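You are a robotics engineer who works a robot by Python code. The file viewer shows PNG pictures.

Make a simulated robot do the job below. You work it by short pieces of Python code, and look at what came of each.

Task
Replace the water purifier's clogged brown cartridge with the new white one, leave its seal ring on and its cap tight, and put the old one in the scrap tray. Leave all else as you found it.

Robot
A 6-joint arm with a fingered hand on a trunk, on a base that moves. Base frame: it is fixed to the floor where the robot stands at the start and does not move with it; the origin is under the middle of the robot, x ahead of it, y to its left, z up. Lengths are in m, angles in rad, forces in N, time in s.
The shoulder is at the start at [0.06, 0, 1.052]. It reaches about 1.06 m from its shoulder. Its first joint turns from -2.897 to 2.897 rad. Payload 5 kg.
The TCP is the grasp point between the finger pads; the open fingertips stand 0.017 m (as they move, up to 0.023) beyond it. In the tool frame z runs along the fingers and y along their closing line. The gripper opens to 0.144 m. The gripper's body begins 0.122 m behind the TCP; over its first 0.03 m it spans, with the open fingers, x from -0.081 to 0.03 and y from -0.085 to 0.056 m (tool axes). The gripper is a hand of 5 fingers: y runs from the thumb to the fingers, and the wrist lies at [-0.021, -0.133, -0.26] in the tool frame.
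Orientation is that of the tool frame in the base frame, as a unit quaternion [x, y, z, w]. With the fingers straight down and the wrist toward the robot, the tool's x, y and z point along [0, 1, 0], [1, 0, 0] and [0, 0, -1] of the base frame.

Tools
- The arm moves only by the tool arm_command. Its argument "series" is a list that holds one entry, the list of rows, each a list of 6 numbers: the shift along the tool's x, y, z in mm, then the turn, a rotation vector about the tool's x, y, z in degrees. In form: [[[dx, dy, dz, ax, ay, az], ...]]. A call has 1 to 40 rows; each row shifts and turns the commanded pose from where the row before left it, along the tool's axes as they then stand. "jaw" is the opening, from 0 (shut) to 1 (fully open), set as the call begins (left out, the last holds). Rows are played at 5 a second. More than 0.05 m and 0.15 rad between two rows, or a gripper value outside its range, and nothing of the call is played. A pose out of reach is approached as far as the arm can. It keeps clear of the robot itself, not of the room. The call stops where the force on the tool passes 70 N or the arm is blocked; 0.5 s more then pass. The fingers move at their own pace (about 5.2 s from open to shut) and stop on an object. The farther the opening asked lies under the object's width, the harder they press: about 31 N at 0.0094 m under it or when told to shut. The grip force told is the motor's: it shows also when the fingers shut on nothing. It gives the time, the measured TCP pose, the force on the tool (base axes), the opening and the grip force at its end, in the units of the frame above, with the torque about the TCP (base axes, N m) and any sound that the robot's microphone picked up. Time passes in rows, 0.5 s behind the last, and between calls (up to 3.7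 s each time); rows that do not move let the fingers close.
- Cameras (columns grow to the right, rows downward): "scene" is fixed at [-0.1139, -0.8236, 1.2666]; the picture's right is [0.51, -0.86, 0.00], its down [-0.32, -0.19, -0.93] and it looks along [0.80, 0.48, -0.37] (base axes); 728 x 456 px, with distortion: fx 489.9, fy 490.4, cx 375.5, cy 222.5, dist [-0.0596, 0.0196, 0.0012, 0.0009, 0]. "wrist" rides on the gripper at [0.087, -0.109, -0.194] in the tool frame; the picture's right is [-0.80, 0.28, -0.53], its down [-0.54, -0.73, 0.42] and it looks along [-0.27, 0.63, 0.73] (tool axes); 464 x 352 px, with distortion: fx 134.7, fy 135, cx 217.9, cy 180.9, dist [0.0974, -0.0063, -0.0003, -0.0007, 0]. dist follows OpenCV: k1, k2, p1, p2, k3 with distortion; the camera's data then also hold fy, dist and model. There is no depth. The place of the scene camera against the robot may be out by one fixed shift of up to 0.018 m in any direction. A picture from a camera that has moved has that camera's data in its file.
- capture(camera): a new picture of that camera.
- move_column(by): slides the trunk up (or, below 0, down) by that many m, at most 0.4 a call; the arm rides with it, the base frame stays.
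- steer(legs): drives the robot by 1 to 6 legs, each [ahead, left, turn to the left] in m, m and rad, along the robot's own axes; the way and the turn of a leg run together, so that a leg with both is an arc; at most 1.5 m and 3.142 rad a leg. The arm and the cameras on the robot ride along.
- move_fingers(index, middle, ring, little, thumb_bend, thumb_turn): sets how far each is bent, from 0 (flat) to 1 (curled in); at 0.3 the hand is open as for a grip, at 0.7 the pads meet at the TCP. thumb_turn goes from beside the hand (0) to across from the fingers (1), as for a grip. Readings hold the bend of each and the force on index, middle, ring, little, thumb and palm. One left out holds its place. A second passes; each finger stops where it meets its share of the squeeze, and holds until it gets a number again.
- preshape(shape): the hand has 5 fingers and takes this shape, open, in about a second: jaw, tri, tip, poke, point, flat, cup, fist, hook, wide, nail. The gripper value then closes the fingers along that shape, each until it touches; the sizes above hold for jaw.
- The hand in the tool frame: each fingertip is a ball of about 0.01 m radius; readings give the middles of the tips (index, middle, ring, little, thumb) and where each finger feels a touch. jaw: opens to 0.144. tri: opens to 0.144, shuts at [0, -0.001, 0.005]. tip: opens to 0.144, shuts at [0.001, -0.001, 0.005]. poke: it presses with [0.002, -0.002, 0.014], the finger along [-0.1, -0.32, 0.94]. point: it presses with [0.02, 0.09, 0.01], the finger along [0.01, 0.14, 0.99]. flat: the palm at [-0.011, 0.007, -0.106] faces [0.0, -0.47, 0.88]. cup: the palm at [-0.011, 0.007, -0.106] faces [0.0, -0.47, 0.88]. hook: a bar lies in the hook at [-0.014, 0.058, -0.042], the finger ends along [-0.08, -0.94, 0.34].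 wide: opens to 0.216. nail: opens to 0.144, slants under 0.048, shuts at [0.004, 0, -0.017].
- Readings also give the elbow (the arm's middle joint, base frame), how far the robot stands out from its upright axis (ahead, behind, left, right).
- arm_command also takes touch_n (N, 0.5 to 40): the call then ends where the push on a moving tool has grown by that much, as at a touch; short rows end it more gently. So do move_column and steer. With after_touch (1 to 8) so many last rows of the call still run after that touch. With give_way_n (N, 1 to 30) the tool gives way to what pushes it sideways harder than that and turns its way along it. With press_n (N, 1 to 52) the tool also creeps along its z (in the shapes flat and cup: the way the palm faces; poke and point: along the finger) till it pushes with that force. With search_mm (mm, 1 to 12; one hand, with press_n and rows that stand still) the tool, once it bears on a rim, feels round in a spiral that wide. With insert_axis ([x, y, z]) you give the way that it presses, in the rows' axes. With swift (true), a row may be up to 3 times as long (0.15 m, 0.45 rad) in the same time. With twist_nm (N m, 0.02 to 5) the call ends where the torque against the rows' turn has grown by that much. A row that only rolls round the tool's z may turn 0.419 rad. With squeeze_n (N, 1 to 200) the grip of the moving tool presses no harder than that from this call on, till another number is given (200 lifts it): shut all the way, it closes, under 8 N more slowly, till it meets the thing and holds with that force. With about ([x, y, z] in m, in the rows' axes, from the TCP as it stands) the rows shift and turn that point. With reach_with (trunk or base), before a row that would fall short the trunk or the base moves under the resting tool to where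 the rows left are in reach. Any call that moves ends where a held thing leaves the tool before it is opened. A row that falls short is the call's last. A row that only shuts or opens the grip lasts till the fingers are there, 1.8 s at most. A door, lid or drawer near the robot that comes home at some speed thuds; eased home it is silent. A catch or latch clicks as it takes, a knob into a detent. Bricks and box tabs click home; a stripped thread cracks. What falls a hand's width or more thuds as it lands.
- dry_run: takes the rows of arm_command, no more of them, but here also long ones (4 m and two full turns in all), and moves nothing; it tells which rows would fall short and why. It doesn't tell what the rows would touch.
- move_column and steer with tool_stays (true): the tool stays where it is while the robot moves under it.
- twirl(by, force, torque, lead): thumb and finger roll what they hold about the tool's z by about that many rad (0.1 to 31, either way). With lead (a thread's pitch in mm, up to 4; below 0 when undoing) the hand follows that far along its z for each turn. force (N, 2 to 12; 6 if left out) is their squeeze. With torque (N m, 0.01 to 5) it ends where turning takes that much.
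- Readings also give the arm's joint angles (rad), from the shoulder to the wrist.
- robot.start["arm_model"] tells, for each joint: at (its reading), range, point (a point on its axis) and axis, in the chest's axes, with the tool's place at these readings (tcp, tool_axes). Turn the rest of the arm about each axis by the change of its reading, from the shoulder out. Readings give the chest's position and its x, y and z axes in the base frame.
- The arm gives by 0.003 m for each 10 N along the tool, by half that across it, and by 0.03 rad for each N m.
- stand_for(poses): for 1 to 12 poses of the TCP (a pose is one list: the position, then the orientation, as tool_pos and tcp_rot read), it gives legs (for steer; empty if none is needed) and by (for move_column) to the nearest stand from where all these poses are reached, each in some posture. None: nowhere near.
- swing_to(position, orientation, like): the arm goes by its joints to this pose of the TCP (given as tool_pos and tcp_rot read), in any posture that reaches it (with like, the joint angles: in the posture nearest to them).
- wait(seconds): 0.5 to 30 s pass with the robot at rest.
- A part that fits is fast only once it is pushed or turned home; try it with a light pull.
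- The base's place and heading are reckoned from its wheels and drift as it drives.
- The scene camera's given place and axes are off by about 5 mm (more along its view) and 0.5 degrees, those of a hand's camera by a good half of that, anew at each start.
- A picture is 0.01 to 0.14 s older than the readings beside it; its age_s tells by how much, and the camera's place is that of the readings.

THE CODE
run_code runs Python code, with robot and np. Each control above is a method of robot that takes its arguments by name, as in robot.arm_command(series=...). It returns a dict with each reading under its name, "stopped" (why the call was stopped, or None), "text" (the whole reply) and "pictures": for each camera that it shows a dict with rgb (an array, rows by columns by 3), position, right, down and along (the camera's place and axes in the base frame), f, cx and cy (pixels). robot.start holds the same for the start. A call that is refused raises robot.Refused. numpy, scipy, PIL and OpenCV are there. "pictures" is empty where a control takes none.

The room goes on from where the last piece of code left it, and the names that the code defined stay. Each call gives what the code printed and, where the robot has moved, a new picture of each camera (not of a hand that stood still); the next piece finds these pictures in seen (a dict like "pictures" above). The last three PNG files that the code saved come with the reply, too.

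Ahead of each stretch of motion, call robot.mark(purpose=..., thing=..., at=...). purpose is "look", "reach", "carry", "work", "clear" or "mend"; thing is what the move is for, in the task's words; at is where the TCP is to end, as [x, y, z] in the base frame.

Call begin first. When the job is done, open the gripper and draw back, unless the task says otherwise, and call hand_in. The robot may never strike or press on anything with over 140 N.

Request:
begin()

```text
The code runs in /workdir/runs/start0.
t: 0.0
tool_pos: [0.2475, -0.4363, 1.13]
tcp_rot: [0.707, 0.707, 0.001, 0.0]
wrist_force: [1.5, 0.1, -0.5]
moment: [-0.01, 0.01, -0.03]
gripper_width: 0.1435
finger_force: 0.0
shape: jaw
bend: [0.3, 0.3, 0.3, 0.3, 0.3, 0.97]
finger forces: [0.0, 0.0, 0.0, 0.0, 0.1, 0.1]
fingertips: [[0.0085, 0.0809, 0.0049], [-0.0158, 0.0817, 0.0065], [-0.039, 0.0836, 0.0003], [-0.0606, 0.08, -0.0261], [-0.0003, -0.0832, 0.0023]]
joint angles: [1.45, 0.026, 0.0, 1.674, 0.147, 1.674, -2.059]
elbow: [0.0674, -0.0488, 1.4056]
trunk travel left (down, up): [-0.461, 0.129]
robot x, y, heading: [-0.0047, -0.0023, 0.002]
stands out: [0.356, 0.319, 0.319, 0.525]
chest position: [0.0003, -0.0017, 1.0516]
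chest axes: [[1.0, 0.0, 0.0001], [0.0, 1.0, 0.0007], [-0.0001, -0.0007, 1.0]]
at 0 s; pictures: scene, wrist
```

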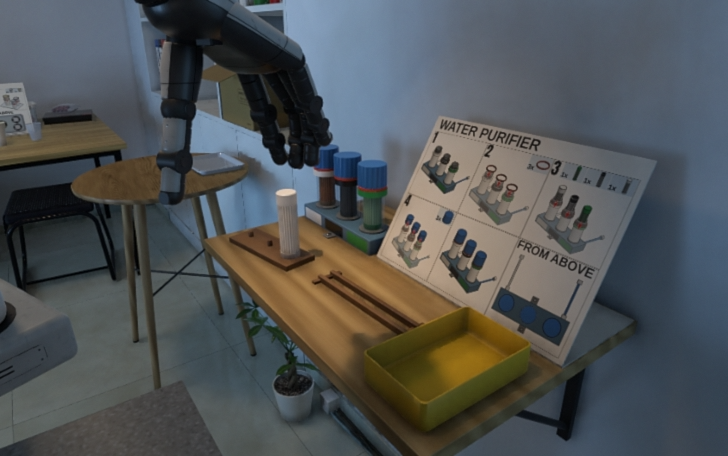

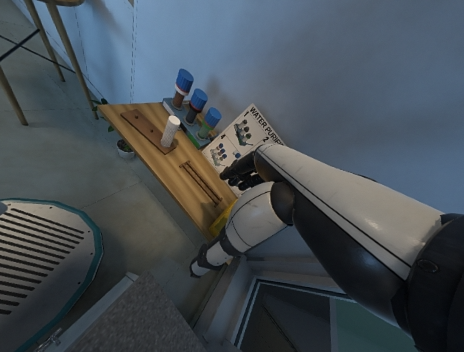

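```python
from PIL import Image
import cv2
print(robot.start.keys())
print(robot.start['arm_model'])
for k,v in robot.start['pictures'].items():
    print(k,{a:b for a,b in v.items() if a!='rgb'})
def crop(pic,box,s,name):
    im=Image.fromarray(pic['rgb'] if isinstance(pic,dict) else pic).crop(box)
    im=im.resize((im.width*s,im.height*s),Image.BICUBIC); im.save(name)
sc=robot.start['pictures']['scene']; wr=robot.start['pictures']['wrist']
crop(sc,(200,120,440,340),5,'a.png')
crop(sc,(370,100,670,380),4,'b.png')
crop(wr,(90,50,290,250),5,'c.png')
```

```text
dict_keys(['stopped', 'text', 't', 'tool_pos', 'tcp_rot', 'wrist_force', 'moment', 'gripper_width', 'finger_force', 'shape', 'bend', 'finger forces', 'fingertips', 'joint angles', 'elbow', 'trunk travel left (down, up)', 'robot x, y, heading', 'stands out', 'chest position', 'chest axes', 'pictures', 'arm_model'])
{'at': [1.45124, 0.02548, 0.0, 1.67342, 0.14573, 1.67325, -2.05896], 'range': [[-2.86234, 2.86234], [-1.46608, 2.05949], [0.0, 0.0], [0.03491, 2.56563], [-2.86234, 2.86234], [-2.86234, 2.86234], [-3.00197, 3.00197]], 'point': [[0.0601, 0.0006, -0.1714], [0.0601, 0.0008, 0.0002], [0.0605, -0.0019, 0.1063], [0.0659, -0.0468, 0.3529], [0.0821, -0.181, 0.375], [0.1151, -0.4558, 0.3395], [0.1572, -0.4558, 0.2836]], 'axis': [[-0.0001, -0.0007, -1.0], [0.9929, 0.1193, -0.0002], [0.0, 0.0, 0.0], [0.9929, 0.1193, -0.0002], [0.1184, -0.9848, -0.1272], [0.9117, -0.4062, 0.061], [0.6017, -0.0006, -0.7987]], 'slides': [False, False, False, False, False, False, False], 'tcp': [0.2484, -0.4347, 0.0793], 'tool_axes': [[0.0001, 1.0, -0.0007], [1.0, -0.0001, -0.0001], [-0.0001, -0.0007, -1.0]]}
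scene {'position': array([-0.1139, -0.8236,  1.2666]), 'right': array([ 0.5123, -0.8588,  0.    ]), 'down': array([-0.3193, -0.1905, -0.9283]), 'along': array([ 0.7972,  0.4756, -0.3718]), 'f': 489.9, 'cx': 375.5, 'cy': 222.5, 'fy': 490.4, 'dist': array([-0.0596,  0.0196,  0.0012,  0.0009,  0.    ]), 'model': 'radial', 'age_s': 0.104}
wrist {'position': array([ 0.1385, -0.3497,  1.3239]), 'right': array([ 0.2833, -0.7974,  0.533 ]), 'down': array([-0.7267, -0.541 , -0.4233]), 'along': array([ 0.6258, -0.2674, -0.7327]), 'f': 134.7, 'cx': 217.9, 'cy': 180.9, 'fy': 135.0, 'dist': array([ 0.0974, -0.0063, -0.0003, -0.0007,  0.    ]), 'model': 'radial', 'age_s': 0.118}
at 0 s; pictures: a.png, b.png, c.png
```

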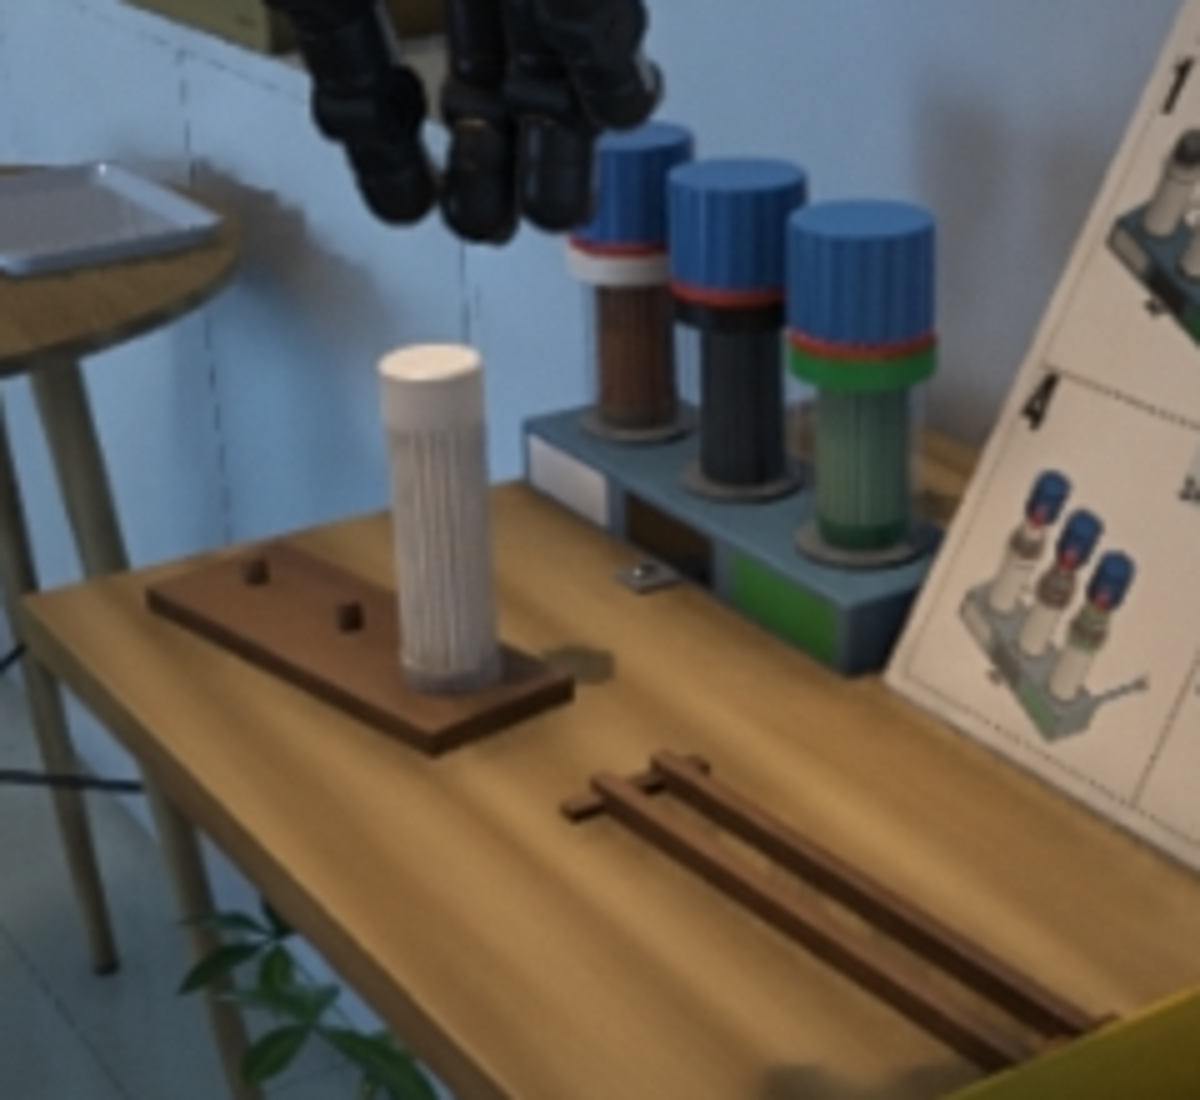

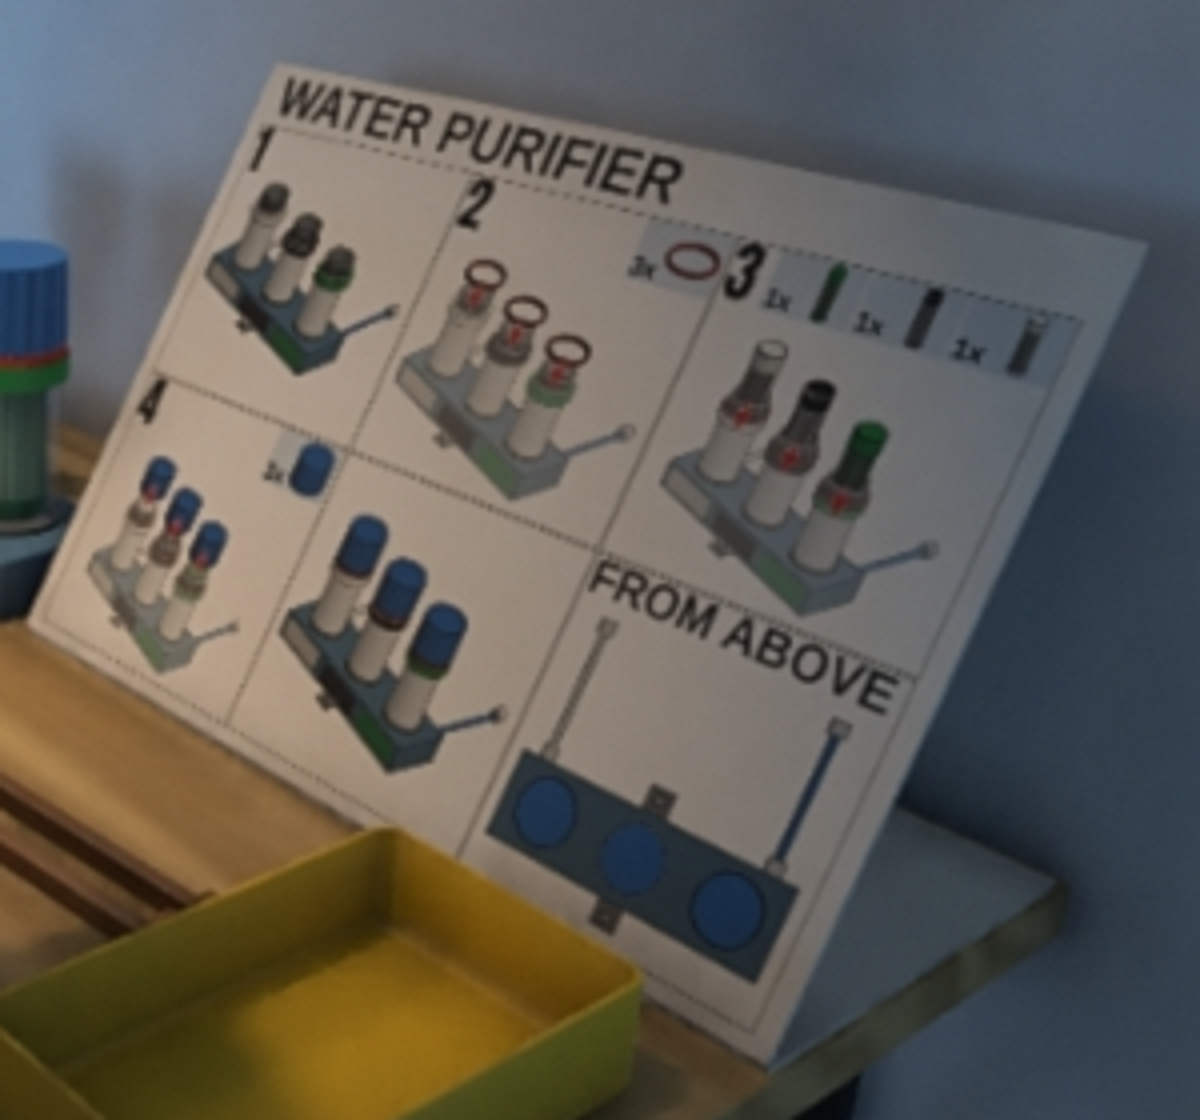

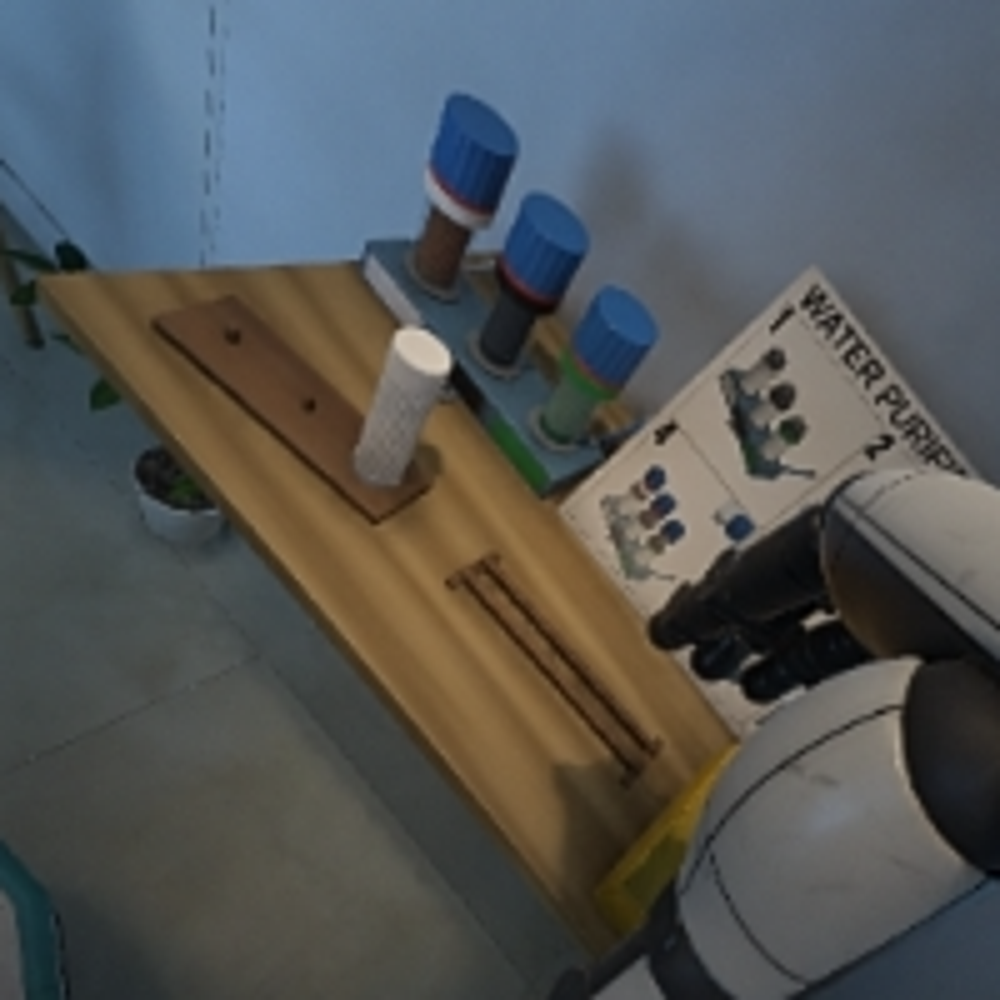

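```python
from scipy.spatial.transform import Rotation as Rot
np.set_printoptions(precision=4,suppress=True,linewidth=150)
def K(p): return np.array([[p['f'],0,p['cx']],[0,p['fy'],p['cy']],[0,0,1.]])
def Rc(p): return np.array([p['right'],p['down'],p['along']])
def ray(p,uv):
    n=cv2.undistortPointsIter(np.array([[uv]],float),K(p),np.array(p['dist'],float),None,None,(3,100,1e-9))[0,0]
    d=Rc(p).T@np.array([n[0],n[1],1]); return np.array(p['position']),d/np.linalg.norm(d)
def proj(p,X):
    X=np.atleast_2d(np.array(X,float)); c=(X-p['position'])@Rc(p).T
    uv,_=cv2.projectPoints(c,np.zeros(3),np.zeros(3),K(p),np.array(p['dist'],float)); return uv[:,0]
def tri(*obs):
    A=np.zeros((3,3));b=np.zeros(3);rs=[]
    for p,uv in obs:
        o,d=ray(p,uv);M=np.eye(3)-np.outer(d,d);A+=M;b+=M@o;rs.append((o,M))
    X=np.linalg.solve(A,b); return X,[round(float(np.linalg.norm(M@(X-o))),4) for o,M in rs]
def onz(p,uv,z):
    o,d=ray(p,uv); return o+d*(z-o[2])/d[2]
def A(x,y): return (200+(x+.5)/5-.5,120+(y+.5)/5-.5)
def C(x,y): return (90+(x+.5)/5-.5,50+(y+.5)/5-.5)
pts={'white top':((430,362),(421,352)),'cap1':((636,137),(482,124)),'cap2':((737,175),(556,222)),'cap3':((863,217),(626,314)),
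'peg1':((256,565),(233,332)),'peg2':((349,608),(309,402)),'board near':((432,738),(376,517)),'board farL':((148,591),(153,320)),'board R':((573,678),(432,483)),'table corner':((20,597),(38,278)),
'base corner top':((846,610),(555,480)),'base corner far':((525,421),(367,243)),'rail':((567,808),(449,582)),'rail2':((706,764),(497,558)),'card':((886,680),(560,512))}
for k,(a,c) in pts.items(): print(k,*tri((sc,A(*a)),(wr,C(*c))))
crop(sc,(340,280,560,450),5,'a.png')
crop(sc,(60,120,280,260),5,'b.png')
crop(sc,(295,135,405,265),9,'c.png')
```

```text
white top [ 0.5381 -0.2438  0.9858] [0.0025, 0.0025]
cap1 [ 0.7702 -0.1688  1.0148] [0.0023, 0.0023]
cap2 [ 0.725  -0.2553  1.0188] [0.0035, 0.0035]
cap3 [ 0.69   -0.3383  1.0195] [0.0031, 0.0031]
peg1 [ 0.5685 -0.1105  0.8637] [0.0017, 0.0017]
peg2 [ 0.5515 -0.1789  0.8662] [0.0019, 0.0019]
board near [ 0.5012 -0.2654  0.8531] [0.0031, 0.0031]
board farL [ 0.5424 -0.0718  0.8527] [0.0017, 0.0017]
board R [ 0.5655 -0.2814  0.8549] [0.0024, 0.0024]
table corner [ 0.5226 -0.0132  0.8441] [0.0017, 0.0017]
base corner top [ 0.6352 -0.3645  0.8779] [0.0041, 0.0041]
base corner far [ 0.7429 -0.1177  0.8766] [0.0021, 0.0021]
rail [ 0.4883 -0.3384  0.8505] [0.0032, 0.0032]
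rail2 [ 0.5415 -0.3603  0.8492] [0.0022, 0.0022]
card [ 0.6296 -0.3856  0.8544] [0.0035, 0.0035]
at 0 s; pictures: a.png, b.png, c.png
```

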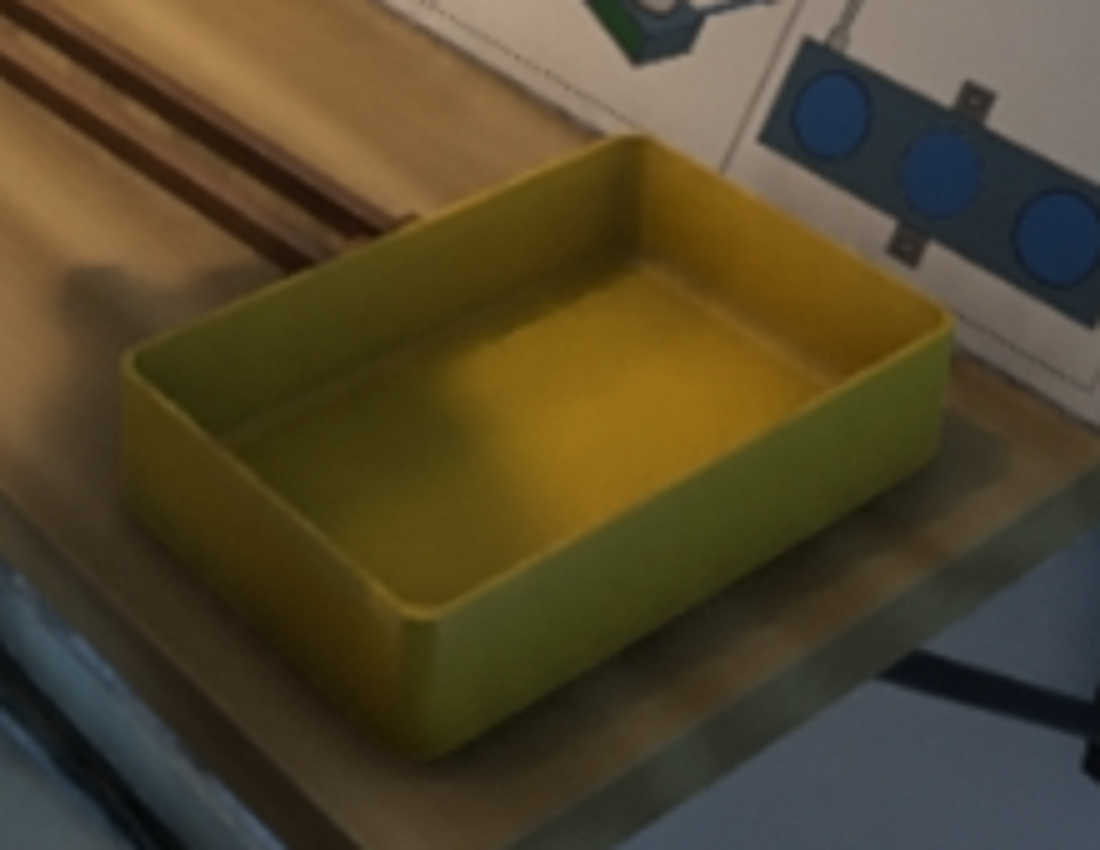

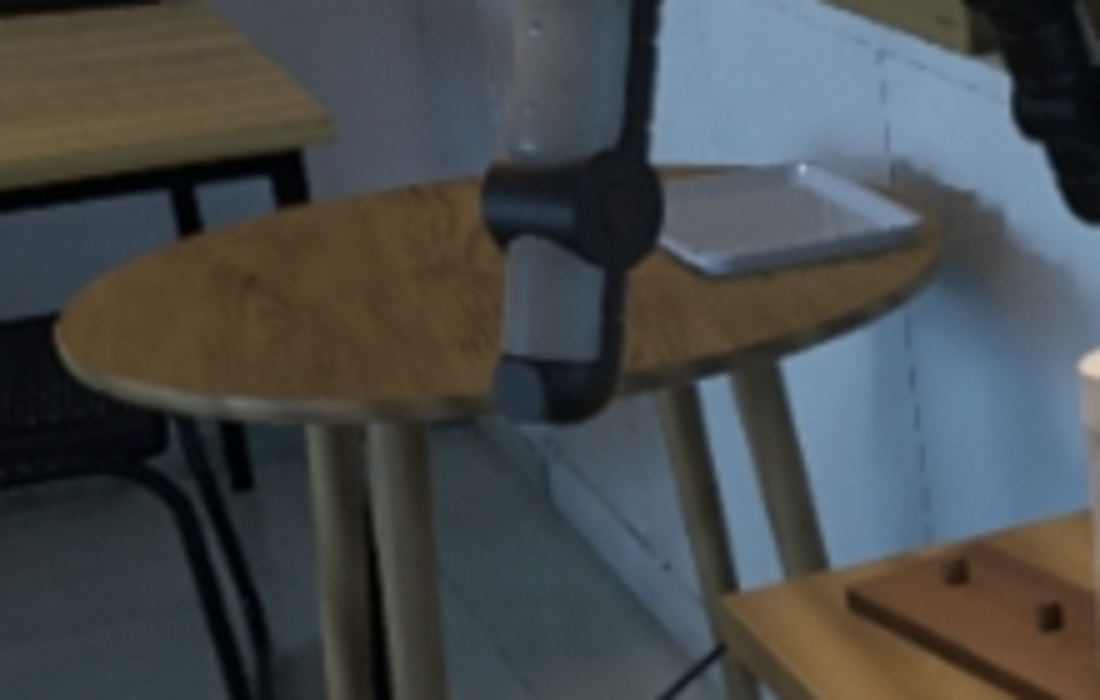

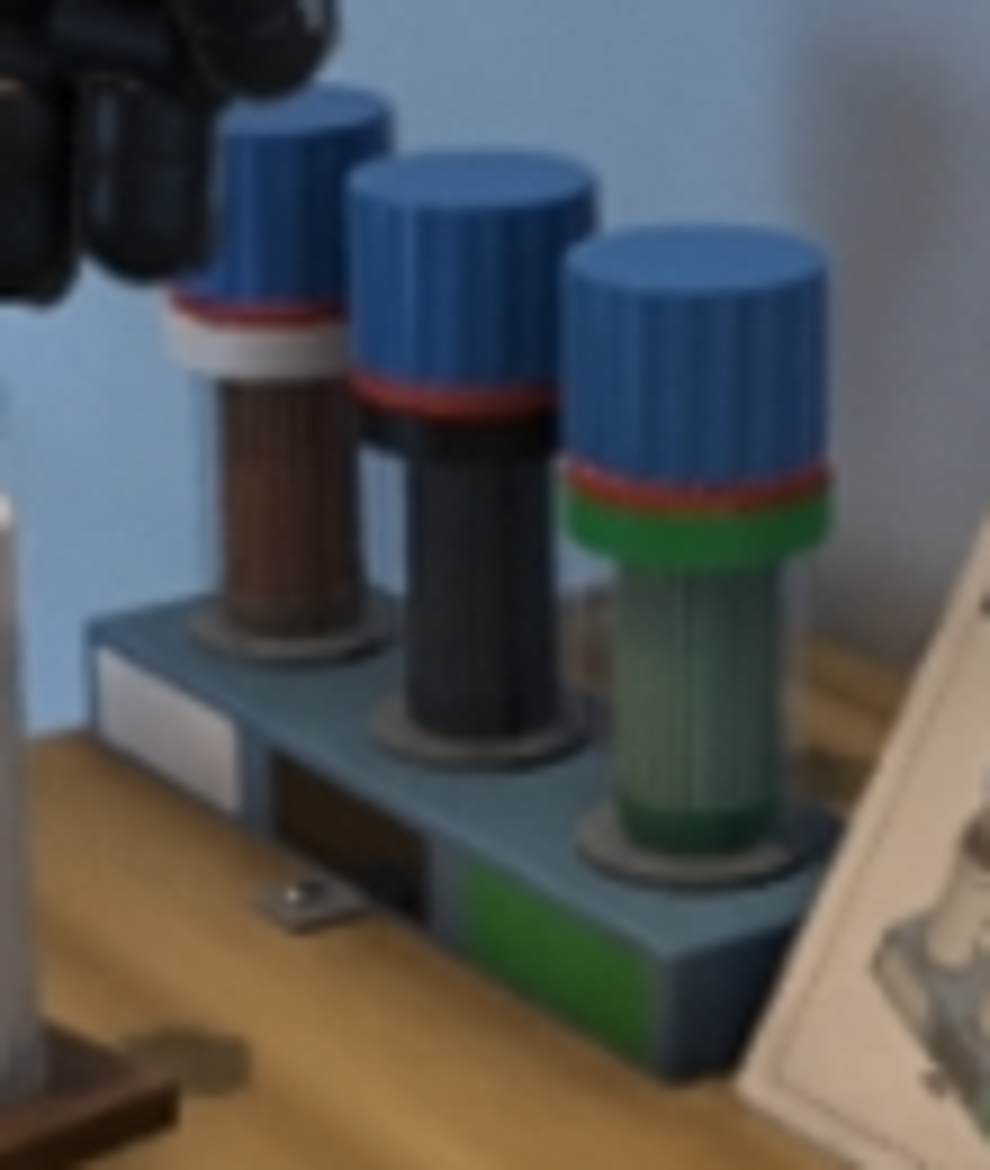

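```python
ZT=0.843
for n,uv in {'tab FL':(204,239),'tab BR':(637,321),'tab front':(400,440),'tab right':(470,425),'back edge':(386,205),'back edge2':(595,301)}.items(): print(n,onz(sc,uv,ZT))
def B(x,y): return (340+(x+.5)/5-.5,280+(y+.5)/5-.5)
print('tray bottom',onz(sc,B(425,758),ZT),onz(sc,B(128,510),ZT),onz(sc,B(938,455),ZT))
for z in (0.885,0.89,0.895): print(z,[onz(sc,B(*u),z) for u in [(420,618),(122,358),(635,130),(955,318)]])
am=robot.start['arm_model']
q0=np.array(am['at']);PT=np.array(am['point']);AX=np.array(am['axis']);RG=np.array(am['range'])
def fk(q,chest=None,allp=False):
    R=np.eye(3);t=np.zeros(3);ps=[]
    for i in range(7):
        ps.append(R@PT[i]+t)
        if np.linalg.norm(AX[i])<.5: continue
        Ri=Rot.from_rotvec(AX[i]/np.linalg.norm(AX[i])*(q[i]-q0[i])).as_matrix()
        t=R@(PT[i]-Ri@PT[i])+t;R=R@Ri
    p=R@np.array(am['tcp'])+t;Rt=R@np.array(am['tool_axes']).T
    c=np.array(robot.start['chest position']) if chest is None else np.array(chest)
    if allp: return p+c,Rt,np.array(ps)+c
    return p+c,Rt
print(fk(q0,allp=True))
from scipy.optimize import least_squares
idx=[0,1,3,4,5,6]
def ik(p,R,qs,chest=None):
    def f(x):
        q=np.zeros(7);q[idx]=x;pp,RR=fk(q,chest)
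        return np.r_[pp-p,0.3*Rot.from_matrix(RR@R.T).as_rotvec()]
    r=least_squares(f,np.clip(np.array(qs)[idx],RG[idx,0]+1e-4,RG[idx,1]-1e-4),bounds=(RG[idx,0],RG[idx,1]))
    q=np.zeros(7);q[idx]=r.x;return q,np.linalg.norm(r.fun)
R0=np.array([[0,1,0],[1,0,0],[0,0,-1.]]).T
def Ryaw(deg): return Rot.from_euler('z',deg,degrees=True).as_matrix()@R0
cap=np.array([0.768,-0.169,1.0])
for sgn in (1,-1):
    q=q0.copy()
    for s in np.linspace(0,1,10): q,e=ik(np.array(robot.start['tool_pos'])*(1-s)+cap*s,R0,q)
    for y in range(0,200,15):
        q,e=ik(cap,Ryaw(sgn*y),q);print(sgn*y,q,round(e,4))
```

```text
tab FL [ 0.5225 -0.0121  0.843 ]
tab BR [ 0.6487 -0.8455  0.843 ]
tab front [ 0.2519 -0.6369  0.843 ]
tab right [ 0.3124 -0.6958  0.843 ]
back edge [ 0.9112 -0.2432  0.843 ]
back edge2 [ 0.6797 -0.7784  0.843 ]
tray bottom [ 0.2774 -0.6548  0.843 ] [ 0.3146 -0.5525  0.843 ] [ 0.4426 -0.727   0.843 ]
0.885 [array([ 0.2747, -0.653 ,  0.885 ]), array([ 0.3202, -0.5476,  0.885 ]), array([ 0.4904, -0.6196,  0.885 ]), array([ 0.4449, -0.7257,  0.885 ])]
0.89 [array([ 0.2696, -0.6553,  0.89  ]), array([ 0.3146, -0.5512,  0.89  ]), array([ 0.4825, -0.6222,  0.89  ]), array([ 0.4376, -0.727 ,  0.89  ])]
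0.895 [array([ 0.2645, -0.6575,  0.895 ]), array([ 0.3089, -0.5548,  0.895 ]), array([ 0.4745, -0.6249,  0.895 ]), array([ 0.4303, -0.7283,  0.895 ])]
(array([ 0.2487, -0.4364,  1.1309]), array([[ 0.0001,  1.    , -0.0001],
       [ 1.    , -0.0001, -0.0007],
       [-0.0007, -0.0001, -1.    ]]), array([[ 0.0604, -0.0011,  0.8802],
       [ 0.0604, -0.0009,  1.0518],
       [ 0.0608, -0.0036,  1.1579],
       [ 0.0662, -0.0485,  1.4045],
       [ 0.0824, -0.1827,  1.4266],
       [ 0.1154, -0.4575,  1.3911],
       [ 0.1575, -0.4575,  1.3352]]))
0 [ 0.3187  0.4914  0.      1.3823  0.1068  0.7791 -0.7052] 0.0
15 [ 0.365   0.5549  0.      1.2858  0.2514  0.956  -1.1384] 0.0
30 [ 0.3979  0.648   0.      1.1397  0.2728  1.1924 -1.4837] 0.0
45 [ 0.416   0.7734  0.      0.9348  0.2107  1.4713 -1.7794] 0.0
60 [ 0.4199  0.9555  0.      0.6226  0.0742  1.8159 -2.062 ] 0.0
75 [ 0.4132  1.1887  0.      0.2052 -0.1303  2.2196 -2.3772] 0.0124
90 [ 0.3981  1.1912  0.      0.2053 -0.26    2.3835 -2.7014] 0.0358
105 [ 0.3707  1.1616  0.      0.2597 -0.4017  2.4936 -3.002 ] 0.0574
120 [ 0.3116  1.0169  0.      0.5183 -0.3623  2.276  -3.002 ] 0.0977
135 [ 0.237   0.9018  0.      0.7215 -0.393   2.0945 -3.002 ] 0.1478
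150 [ 0.1507  0.796   0.      0.9222 -0.469   1.9105 -3.002 ] 0.1966
165 [ 0.0601  0.6978  0.      1.137  -0.5858  1.7121 -3.002 ] 0.2396
180 [-0.0196  0.6119  0.      1.3658 -0.7428  1.5002 -3.002 ] 0.2734
195 [-0.0674  0.5428  0.      1.5932 -0.9402  1.2842 -3.002 ] 0.2959
0 [ 0.3187  0.4914  0.      1.3823  0.1068  0.7791 -0.7052] 0.0
-15 [ 0.2628  0.459   0.      1.4306 -0.1796  0.7039 -0.1837] 0.0
-30 [ 0.2035  0.4591  0.      1.4303 -0.5126  0.7617  0.3144] 0.0
-45 [ 0.1476  0.4918  0.      1.3816 -0.7697  0.9279  0.6742] 0.0
-60 [ 0.1015  0.5556  0.      1.2846 -0.9399  1.1562  0.8997] 0.0
-75 [ 0.0688  0.6489  0.      1.1379 -1.0625  1.4208  1.0309] 0.0
-90 [ 0.0508  0.7748  0.      0.9322 -1.1777  1.7196  1.0867] 0.0
-105 [ 0.0471  0.958   0.      0.6179 -1.3468  2.0932  1.0332] 0.0
-120 [ 0.0539  1.1885  0.      0.2053 -1.6717  2.5757  0.8084] 0.0127
-135 [ 0.0691  1.1911  0.      0.2052 -1.8083  2.8086  0.8405] 0.0361
-150 [ 0.0945  1.1356  0.      0.3094 -1.7433  2.8623  1.063 ] 0.058
-165 [ 0.1276  1.0926  0.      0.3862 -1.6017  2.8623  1.3377] 0.0773
-180 [ 0.1667  1.0719  0.      0.4201 -1.4419  2.8623  1.6134] 0.0909
-195 [ 0.2103  1.0722  0.      0.4162 -1.2717  2.8623  1.8916] 0.0972
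at 0 s; pictures: none, as the robot has not moved
```

```python
from scipy.spatial.transform import Slerp
from scipy.interpolate import CubicSpline, PchipInterpolator
last=robot.start; LOG=[]
def pose(r=None):
    r=r or last; return np.array(r['tool_pos']),Rot.from_quat(r['tcp_rot']).as_matrix()
def yaw_of(R): return np.degrees(np.arctan2(R[1,1],R[0,1]))
def rows_from(poses,start=None):
    p,R=start or pose();rows=[]
    for pn,Rn in poses:
        rows.append([float(v) for v in np.r_[R.T@(np.array(pn)-p)*1000,np.degrees(Rot.from_matrix(R.T@Rn).as_rotvec())]]);p,R=np.array(pn),Rn
    return rows
def do(fn,quiet=False,**kw):
    global last
    r=fn(**kw);last=r;LOG.append(r)
    if not quiet: print(r['text'])
    return r
def arm(rows,quiet=False,**kw): return do(robot.arm_command,quiet=quiet,series=[rows],**kw)
def path(wps,Rend,step=0.035,astep=0.12,rnd=0.03,rot=(0,1),start=None,nmin=2):
    # polyline with rounded corners, eased speed
    p,R=start or pose();W=[p]+[np.array(w,float) for w in wps];P=[W[0]]
    for i in range(1,len(W)-1):
        a,b,c=W[i-1],W[i],W[i+1];la,lc=np.linalg.norm(a-b),np.linalg.norm(c-b)
        s=b+(a-b)/la*min(rnd,la/2);e=b+(c-b)/lc*min(rnd,lc/2)
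        P+=[(1-t)**2*s+2*t*(1-t)*b+t*t*e for t in np.linspace(0,1,12)]
    P=np.array(P+[W[-1]]);S=np.r_[0,np.cumsum(np.linalg.norm(np.diff(P,axis=0),axis=1)+1e-9)]
    rv=Rot.from_matrix(R.T@Rend).as_rotvec()
    n=max(nmin,int(np.ceil(1.25*max(S[-1]/step,np.linalg.norm(rv)/(rot[1]-rot[0])/astep))))
    t=(np.arange(n)+.5)/n;v=np.minimum(1,np.minimum(t,1-t)/0.2);u=np.cumsum(v)/v.sum()
    return [(np.array([np.interp(x*S[-1],S,P[:,k]) for k in range(3)]),R@Rot.from_rotvec(rv*np.clip((x-rot[0])/(rot[1]-rot[0]),0,1)).as_matrix()) for x in u]
def Bc(x,y): return (370+(x+.5)/4-.5,100+(y+.5)/4-.5)
print('card top left',tri((sc,Bc(277,64)),(wr,C(814,265))))
robot.mark(purpose='reach',thing="cap of the brown cartridge's housing",at=[0.768,-0.169,1.003])
r=do(robot.preshape,shape='tri')
ps=path([[0.74,-0.183,1.11],[0.768,-0.169,1.06]],Ryaw(-90),step=0.04)
print(len(ps)); print(robot.dry_run(series=[rows_from(ps)])['text'])
```

```text
card top left (array([ 0.7691, -0.4414,  1.1115]), [0.0044, 0.0044])
t: 0.9
tool_pos: [0.2474, -0.4367, 1.1303]
tcp_rot: [0.708, 0.707, 0.001, 0.0]
wrist_force: [0.2, -0.2, 0.4]
moment: [-0.01, 0.02, -0.02]
gripper_width: 0.1432
finger_force: 0.1
shape: tri
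bend: [0.3, 0.3, 0.92, 0.93, 0.31, 0.97]
finger forces: [0.1, 0.1, 0.0, 0.1, 0.1, 0.1]
fingertips: [[0.0128, 0.0812, 0.0044], [-0.0118, 0.0821, 0.0054], [-0.0359, -0.0107, -0.0714], [-0.0518, -0.012, -0.0826], [-0.0003, -0.0832, 0.0023]]
joint angles: [1.452, 0.026, 0.0, 1.672, 0.147, 1.674, -2.058]
elbow: [0.0674, -0.0488, 1.4056]
trunk travel left (down, up): [-0.461, 0.129]
robot x, y, heading: [-0.0047, -0.0023, 0.002]
stands out: [0.356, 0.319, 0.319, 0.526]
chest position: [0.0002, -0.0016, 1.0516]
chest axes: [[1.0, 0.0, 0.0002], [0.0, 1.0, 0.0007], [-0.0002, -0.0007, 1.0]]
20
every row is in reach
fingertips at the last pose, as now bent (base frame): [[0.781, -0.248, 1.055], [0.757, -0.249, 1.054], [0.733, -0.156, 1.131], [0.717, -0.155, 1.142], [0.768, -0.084, 1.057]]
at 1 s; pictures: scene, wrist
```

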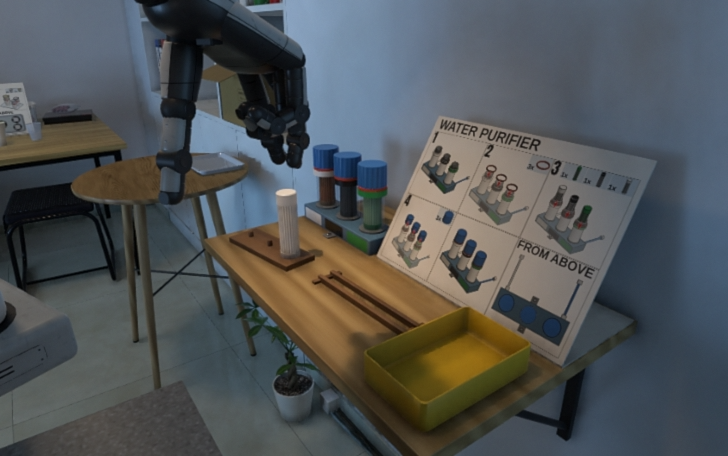

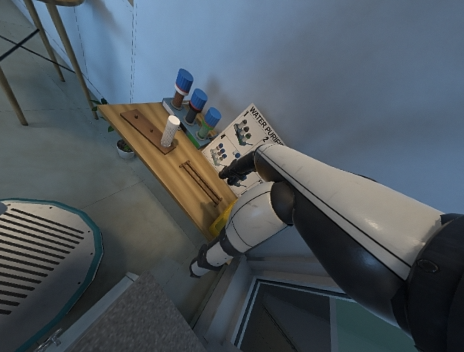

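```python
S1=dict(seen)
ps=path([[0.74,-0.183,1.11],[0.768,-0.169,1.06]],Ryaw(-78),step=0.04)
r=arm(rows_from(ps),jaw=0.56)
```

```text
t: 6.2
tool_pos: [0.7678, -0.1698, 1.0601]
tcp_rot: [0.994, 0.106, -0.002, 0.0]
wrist_force: [-0.1, 0.7, -0.1]
moment: [-0.01, -0.03, -0.01]
gripper_width: 0.0802
finger_force: 0.1
shape: tri
bend: [0.48, 0.48, 0.95, 0.96, 0.48, 1.0]
finger forces: [0.0, 0.0, 0.0, 0.0, 0.0, 0.0]
fingertips: [[0.0115, 0.0501, 0.0054], [-0.0123, 0.0493, 0.0068], [-0.036, -0.01, -0.0774], [-0.0524, -0.0112, -0.0885], [-0.0006, -0.0518, 0.0039]]
joint angles: [0.065, 0.658, 0.0, 0.976, -1.117, 1.618, 0.901]
elbow: [0.3082, -0.0172, 1.3084]
joints allow a turn about the tool's z of: [0.349, -2.269]
trunk travel left (down, up): [-0.461, 0.129]
robot x, y, heading: [-0.0047, -0.0023, 0.002]
stands out: [0.845, 0.319, 0.319, 0.319]
chest position: [0.0032, 0.0007, 1.0519]
chest axes: [[1.0, 0.0, -0.0016], [0.0, 1.0, -0.0001], [0.0016, 0.0001, 1.0]]
at 6 s; pictures: scene, wrist
```

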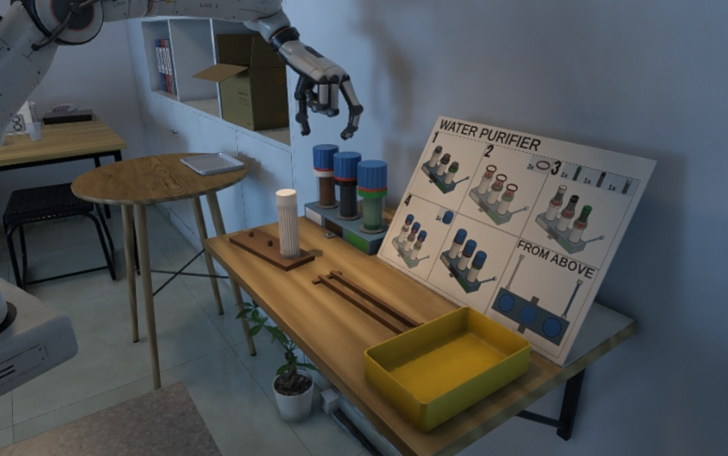

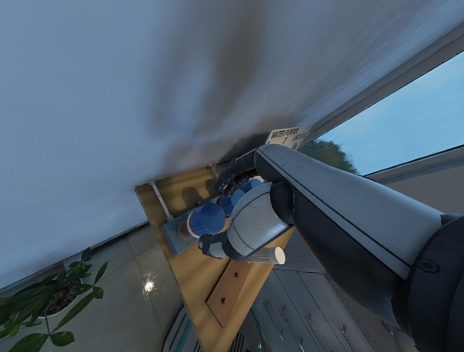

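```python
def snap(cam,n=4):
    ps=[robot.capture(camera=cam)['pictures'][cam] for _ in range(n)]
    p=dict(ps[-1]);p['rgb']=np.mean([x['rgb'].astype(float) for x in ps],0).round().astype(np.uint8);return p
def circ(c,r,n=48): 
    a=np.linspace(0,2*np.pi,n,endpoint=False);return np.array(c)+r*np.c_[np.cos(a),np.sin(a),0*a]
def show(p,box,s,name,curves=(),gam=1.0):
    im=Image.fromarray(p['rgb']).crop(box);im=np.array(im.resize((im.width*s,im.height*s),Image.BICUBIC))
    if gam!=1: im=(255*(im/255.)**gam).astype(np.uint8)
    cols=[(255,255,0),(0,255,0),(255,0,255),(0,255,255),(255,128,0)]
    for i,c in enumerate(curves):
        for u,v in proj(p,c): cv2.circle(im,(int(round((u-box[0]+.5)*s-.5)),int(round((v-box[1]+.5)*s-.5))),1 if len(np.atleast_2d(c))>6 else 3,cols[i%5],-1)
    Image.fromarray(im).save(name)
def tips(r=None):
    r=r or last;p,R=pose(r);return p+np.array(r['fingertips'])@R.T
s2=snap('scene');w2=snap('wrist');r2=last
cv=[circ([0.768,-0.169,1.016],0.029),circ([0.768,-0.169,0.965],0.03),circ([0.538,-0.244,0.986],0.018),tips()[[0,1,4]]]
show(s2,(280,100,400,240),8,'a.png',cv,0.7);show(w2,(160,150,300,280),8,'b.png',cv,0.7)
print(w2['position'])
```

```text
[ 0.8305 -0.0436  1.2519]
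at 6 s; pictures: a.png, b.png
```

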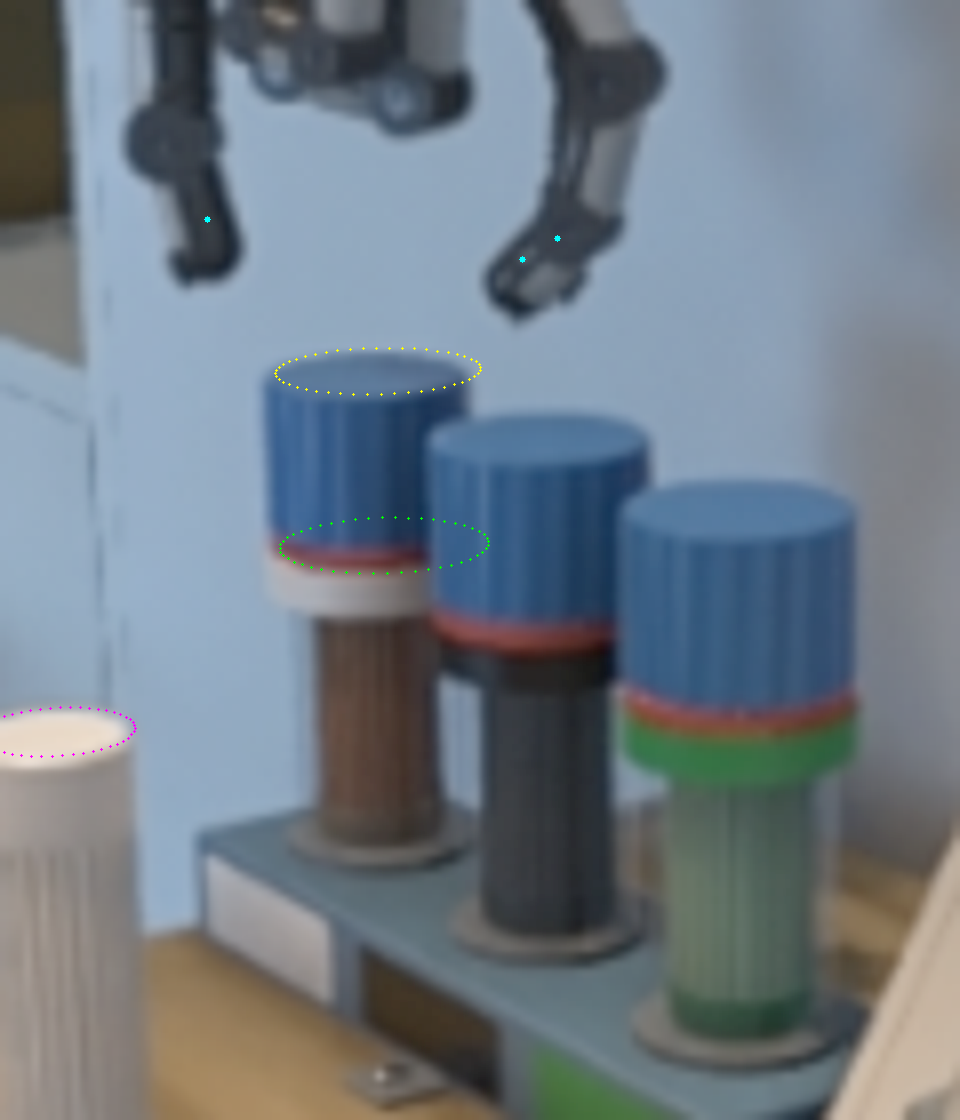

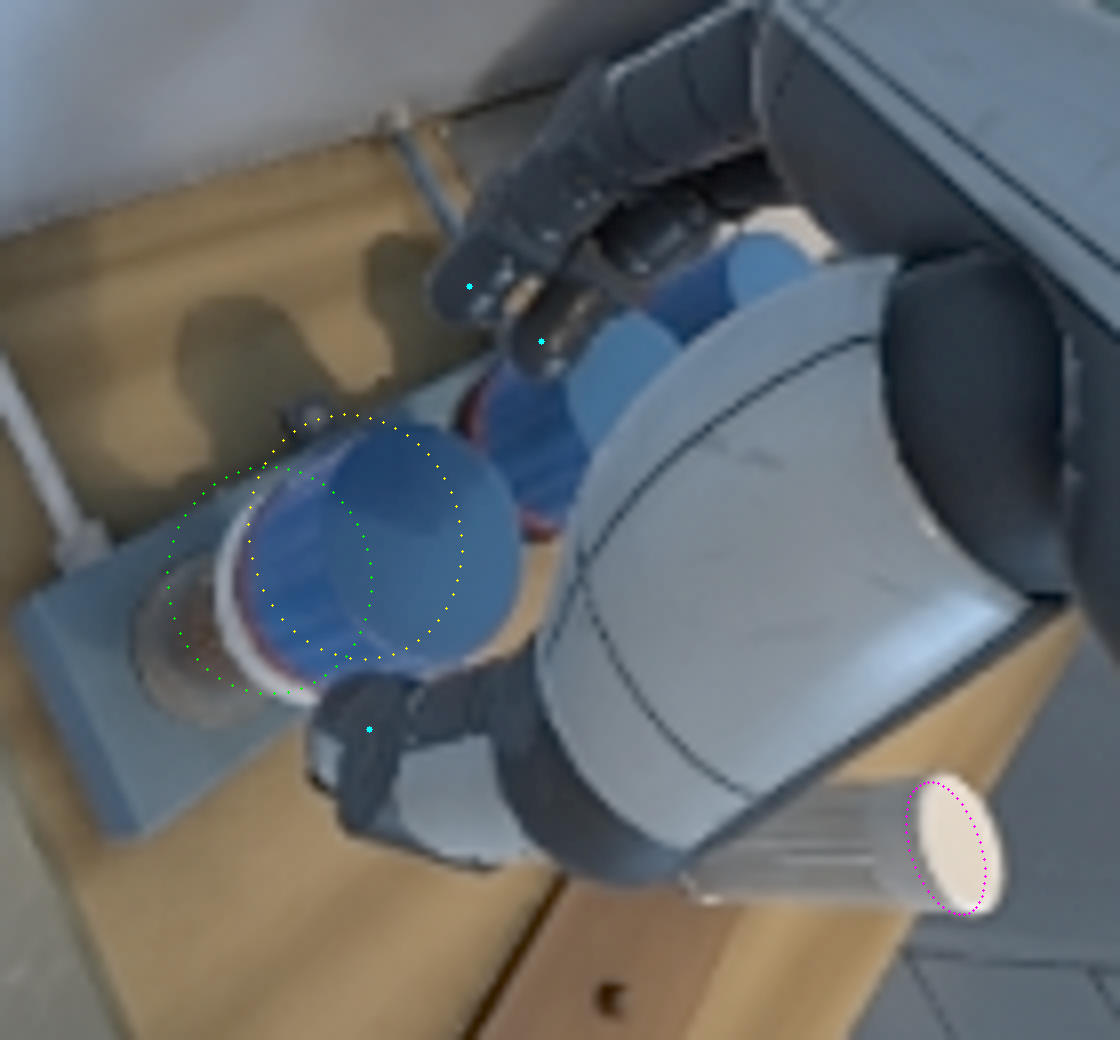

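```python
show(S1['scene'],(150,110,330,215),7,'a.png',[tips(LOG[0])[[0,1,4]]],0.6)
show(w2,(125,170,275,352),6,'b.png',[],0.7)
show(S1['wrist'],(150,60,230,160),12,'c.png',[],0.7)
```

```text
at 6 s; pictures: a.png, b.png, c.png
```

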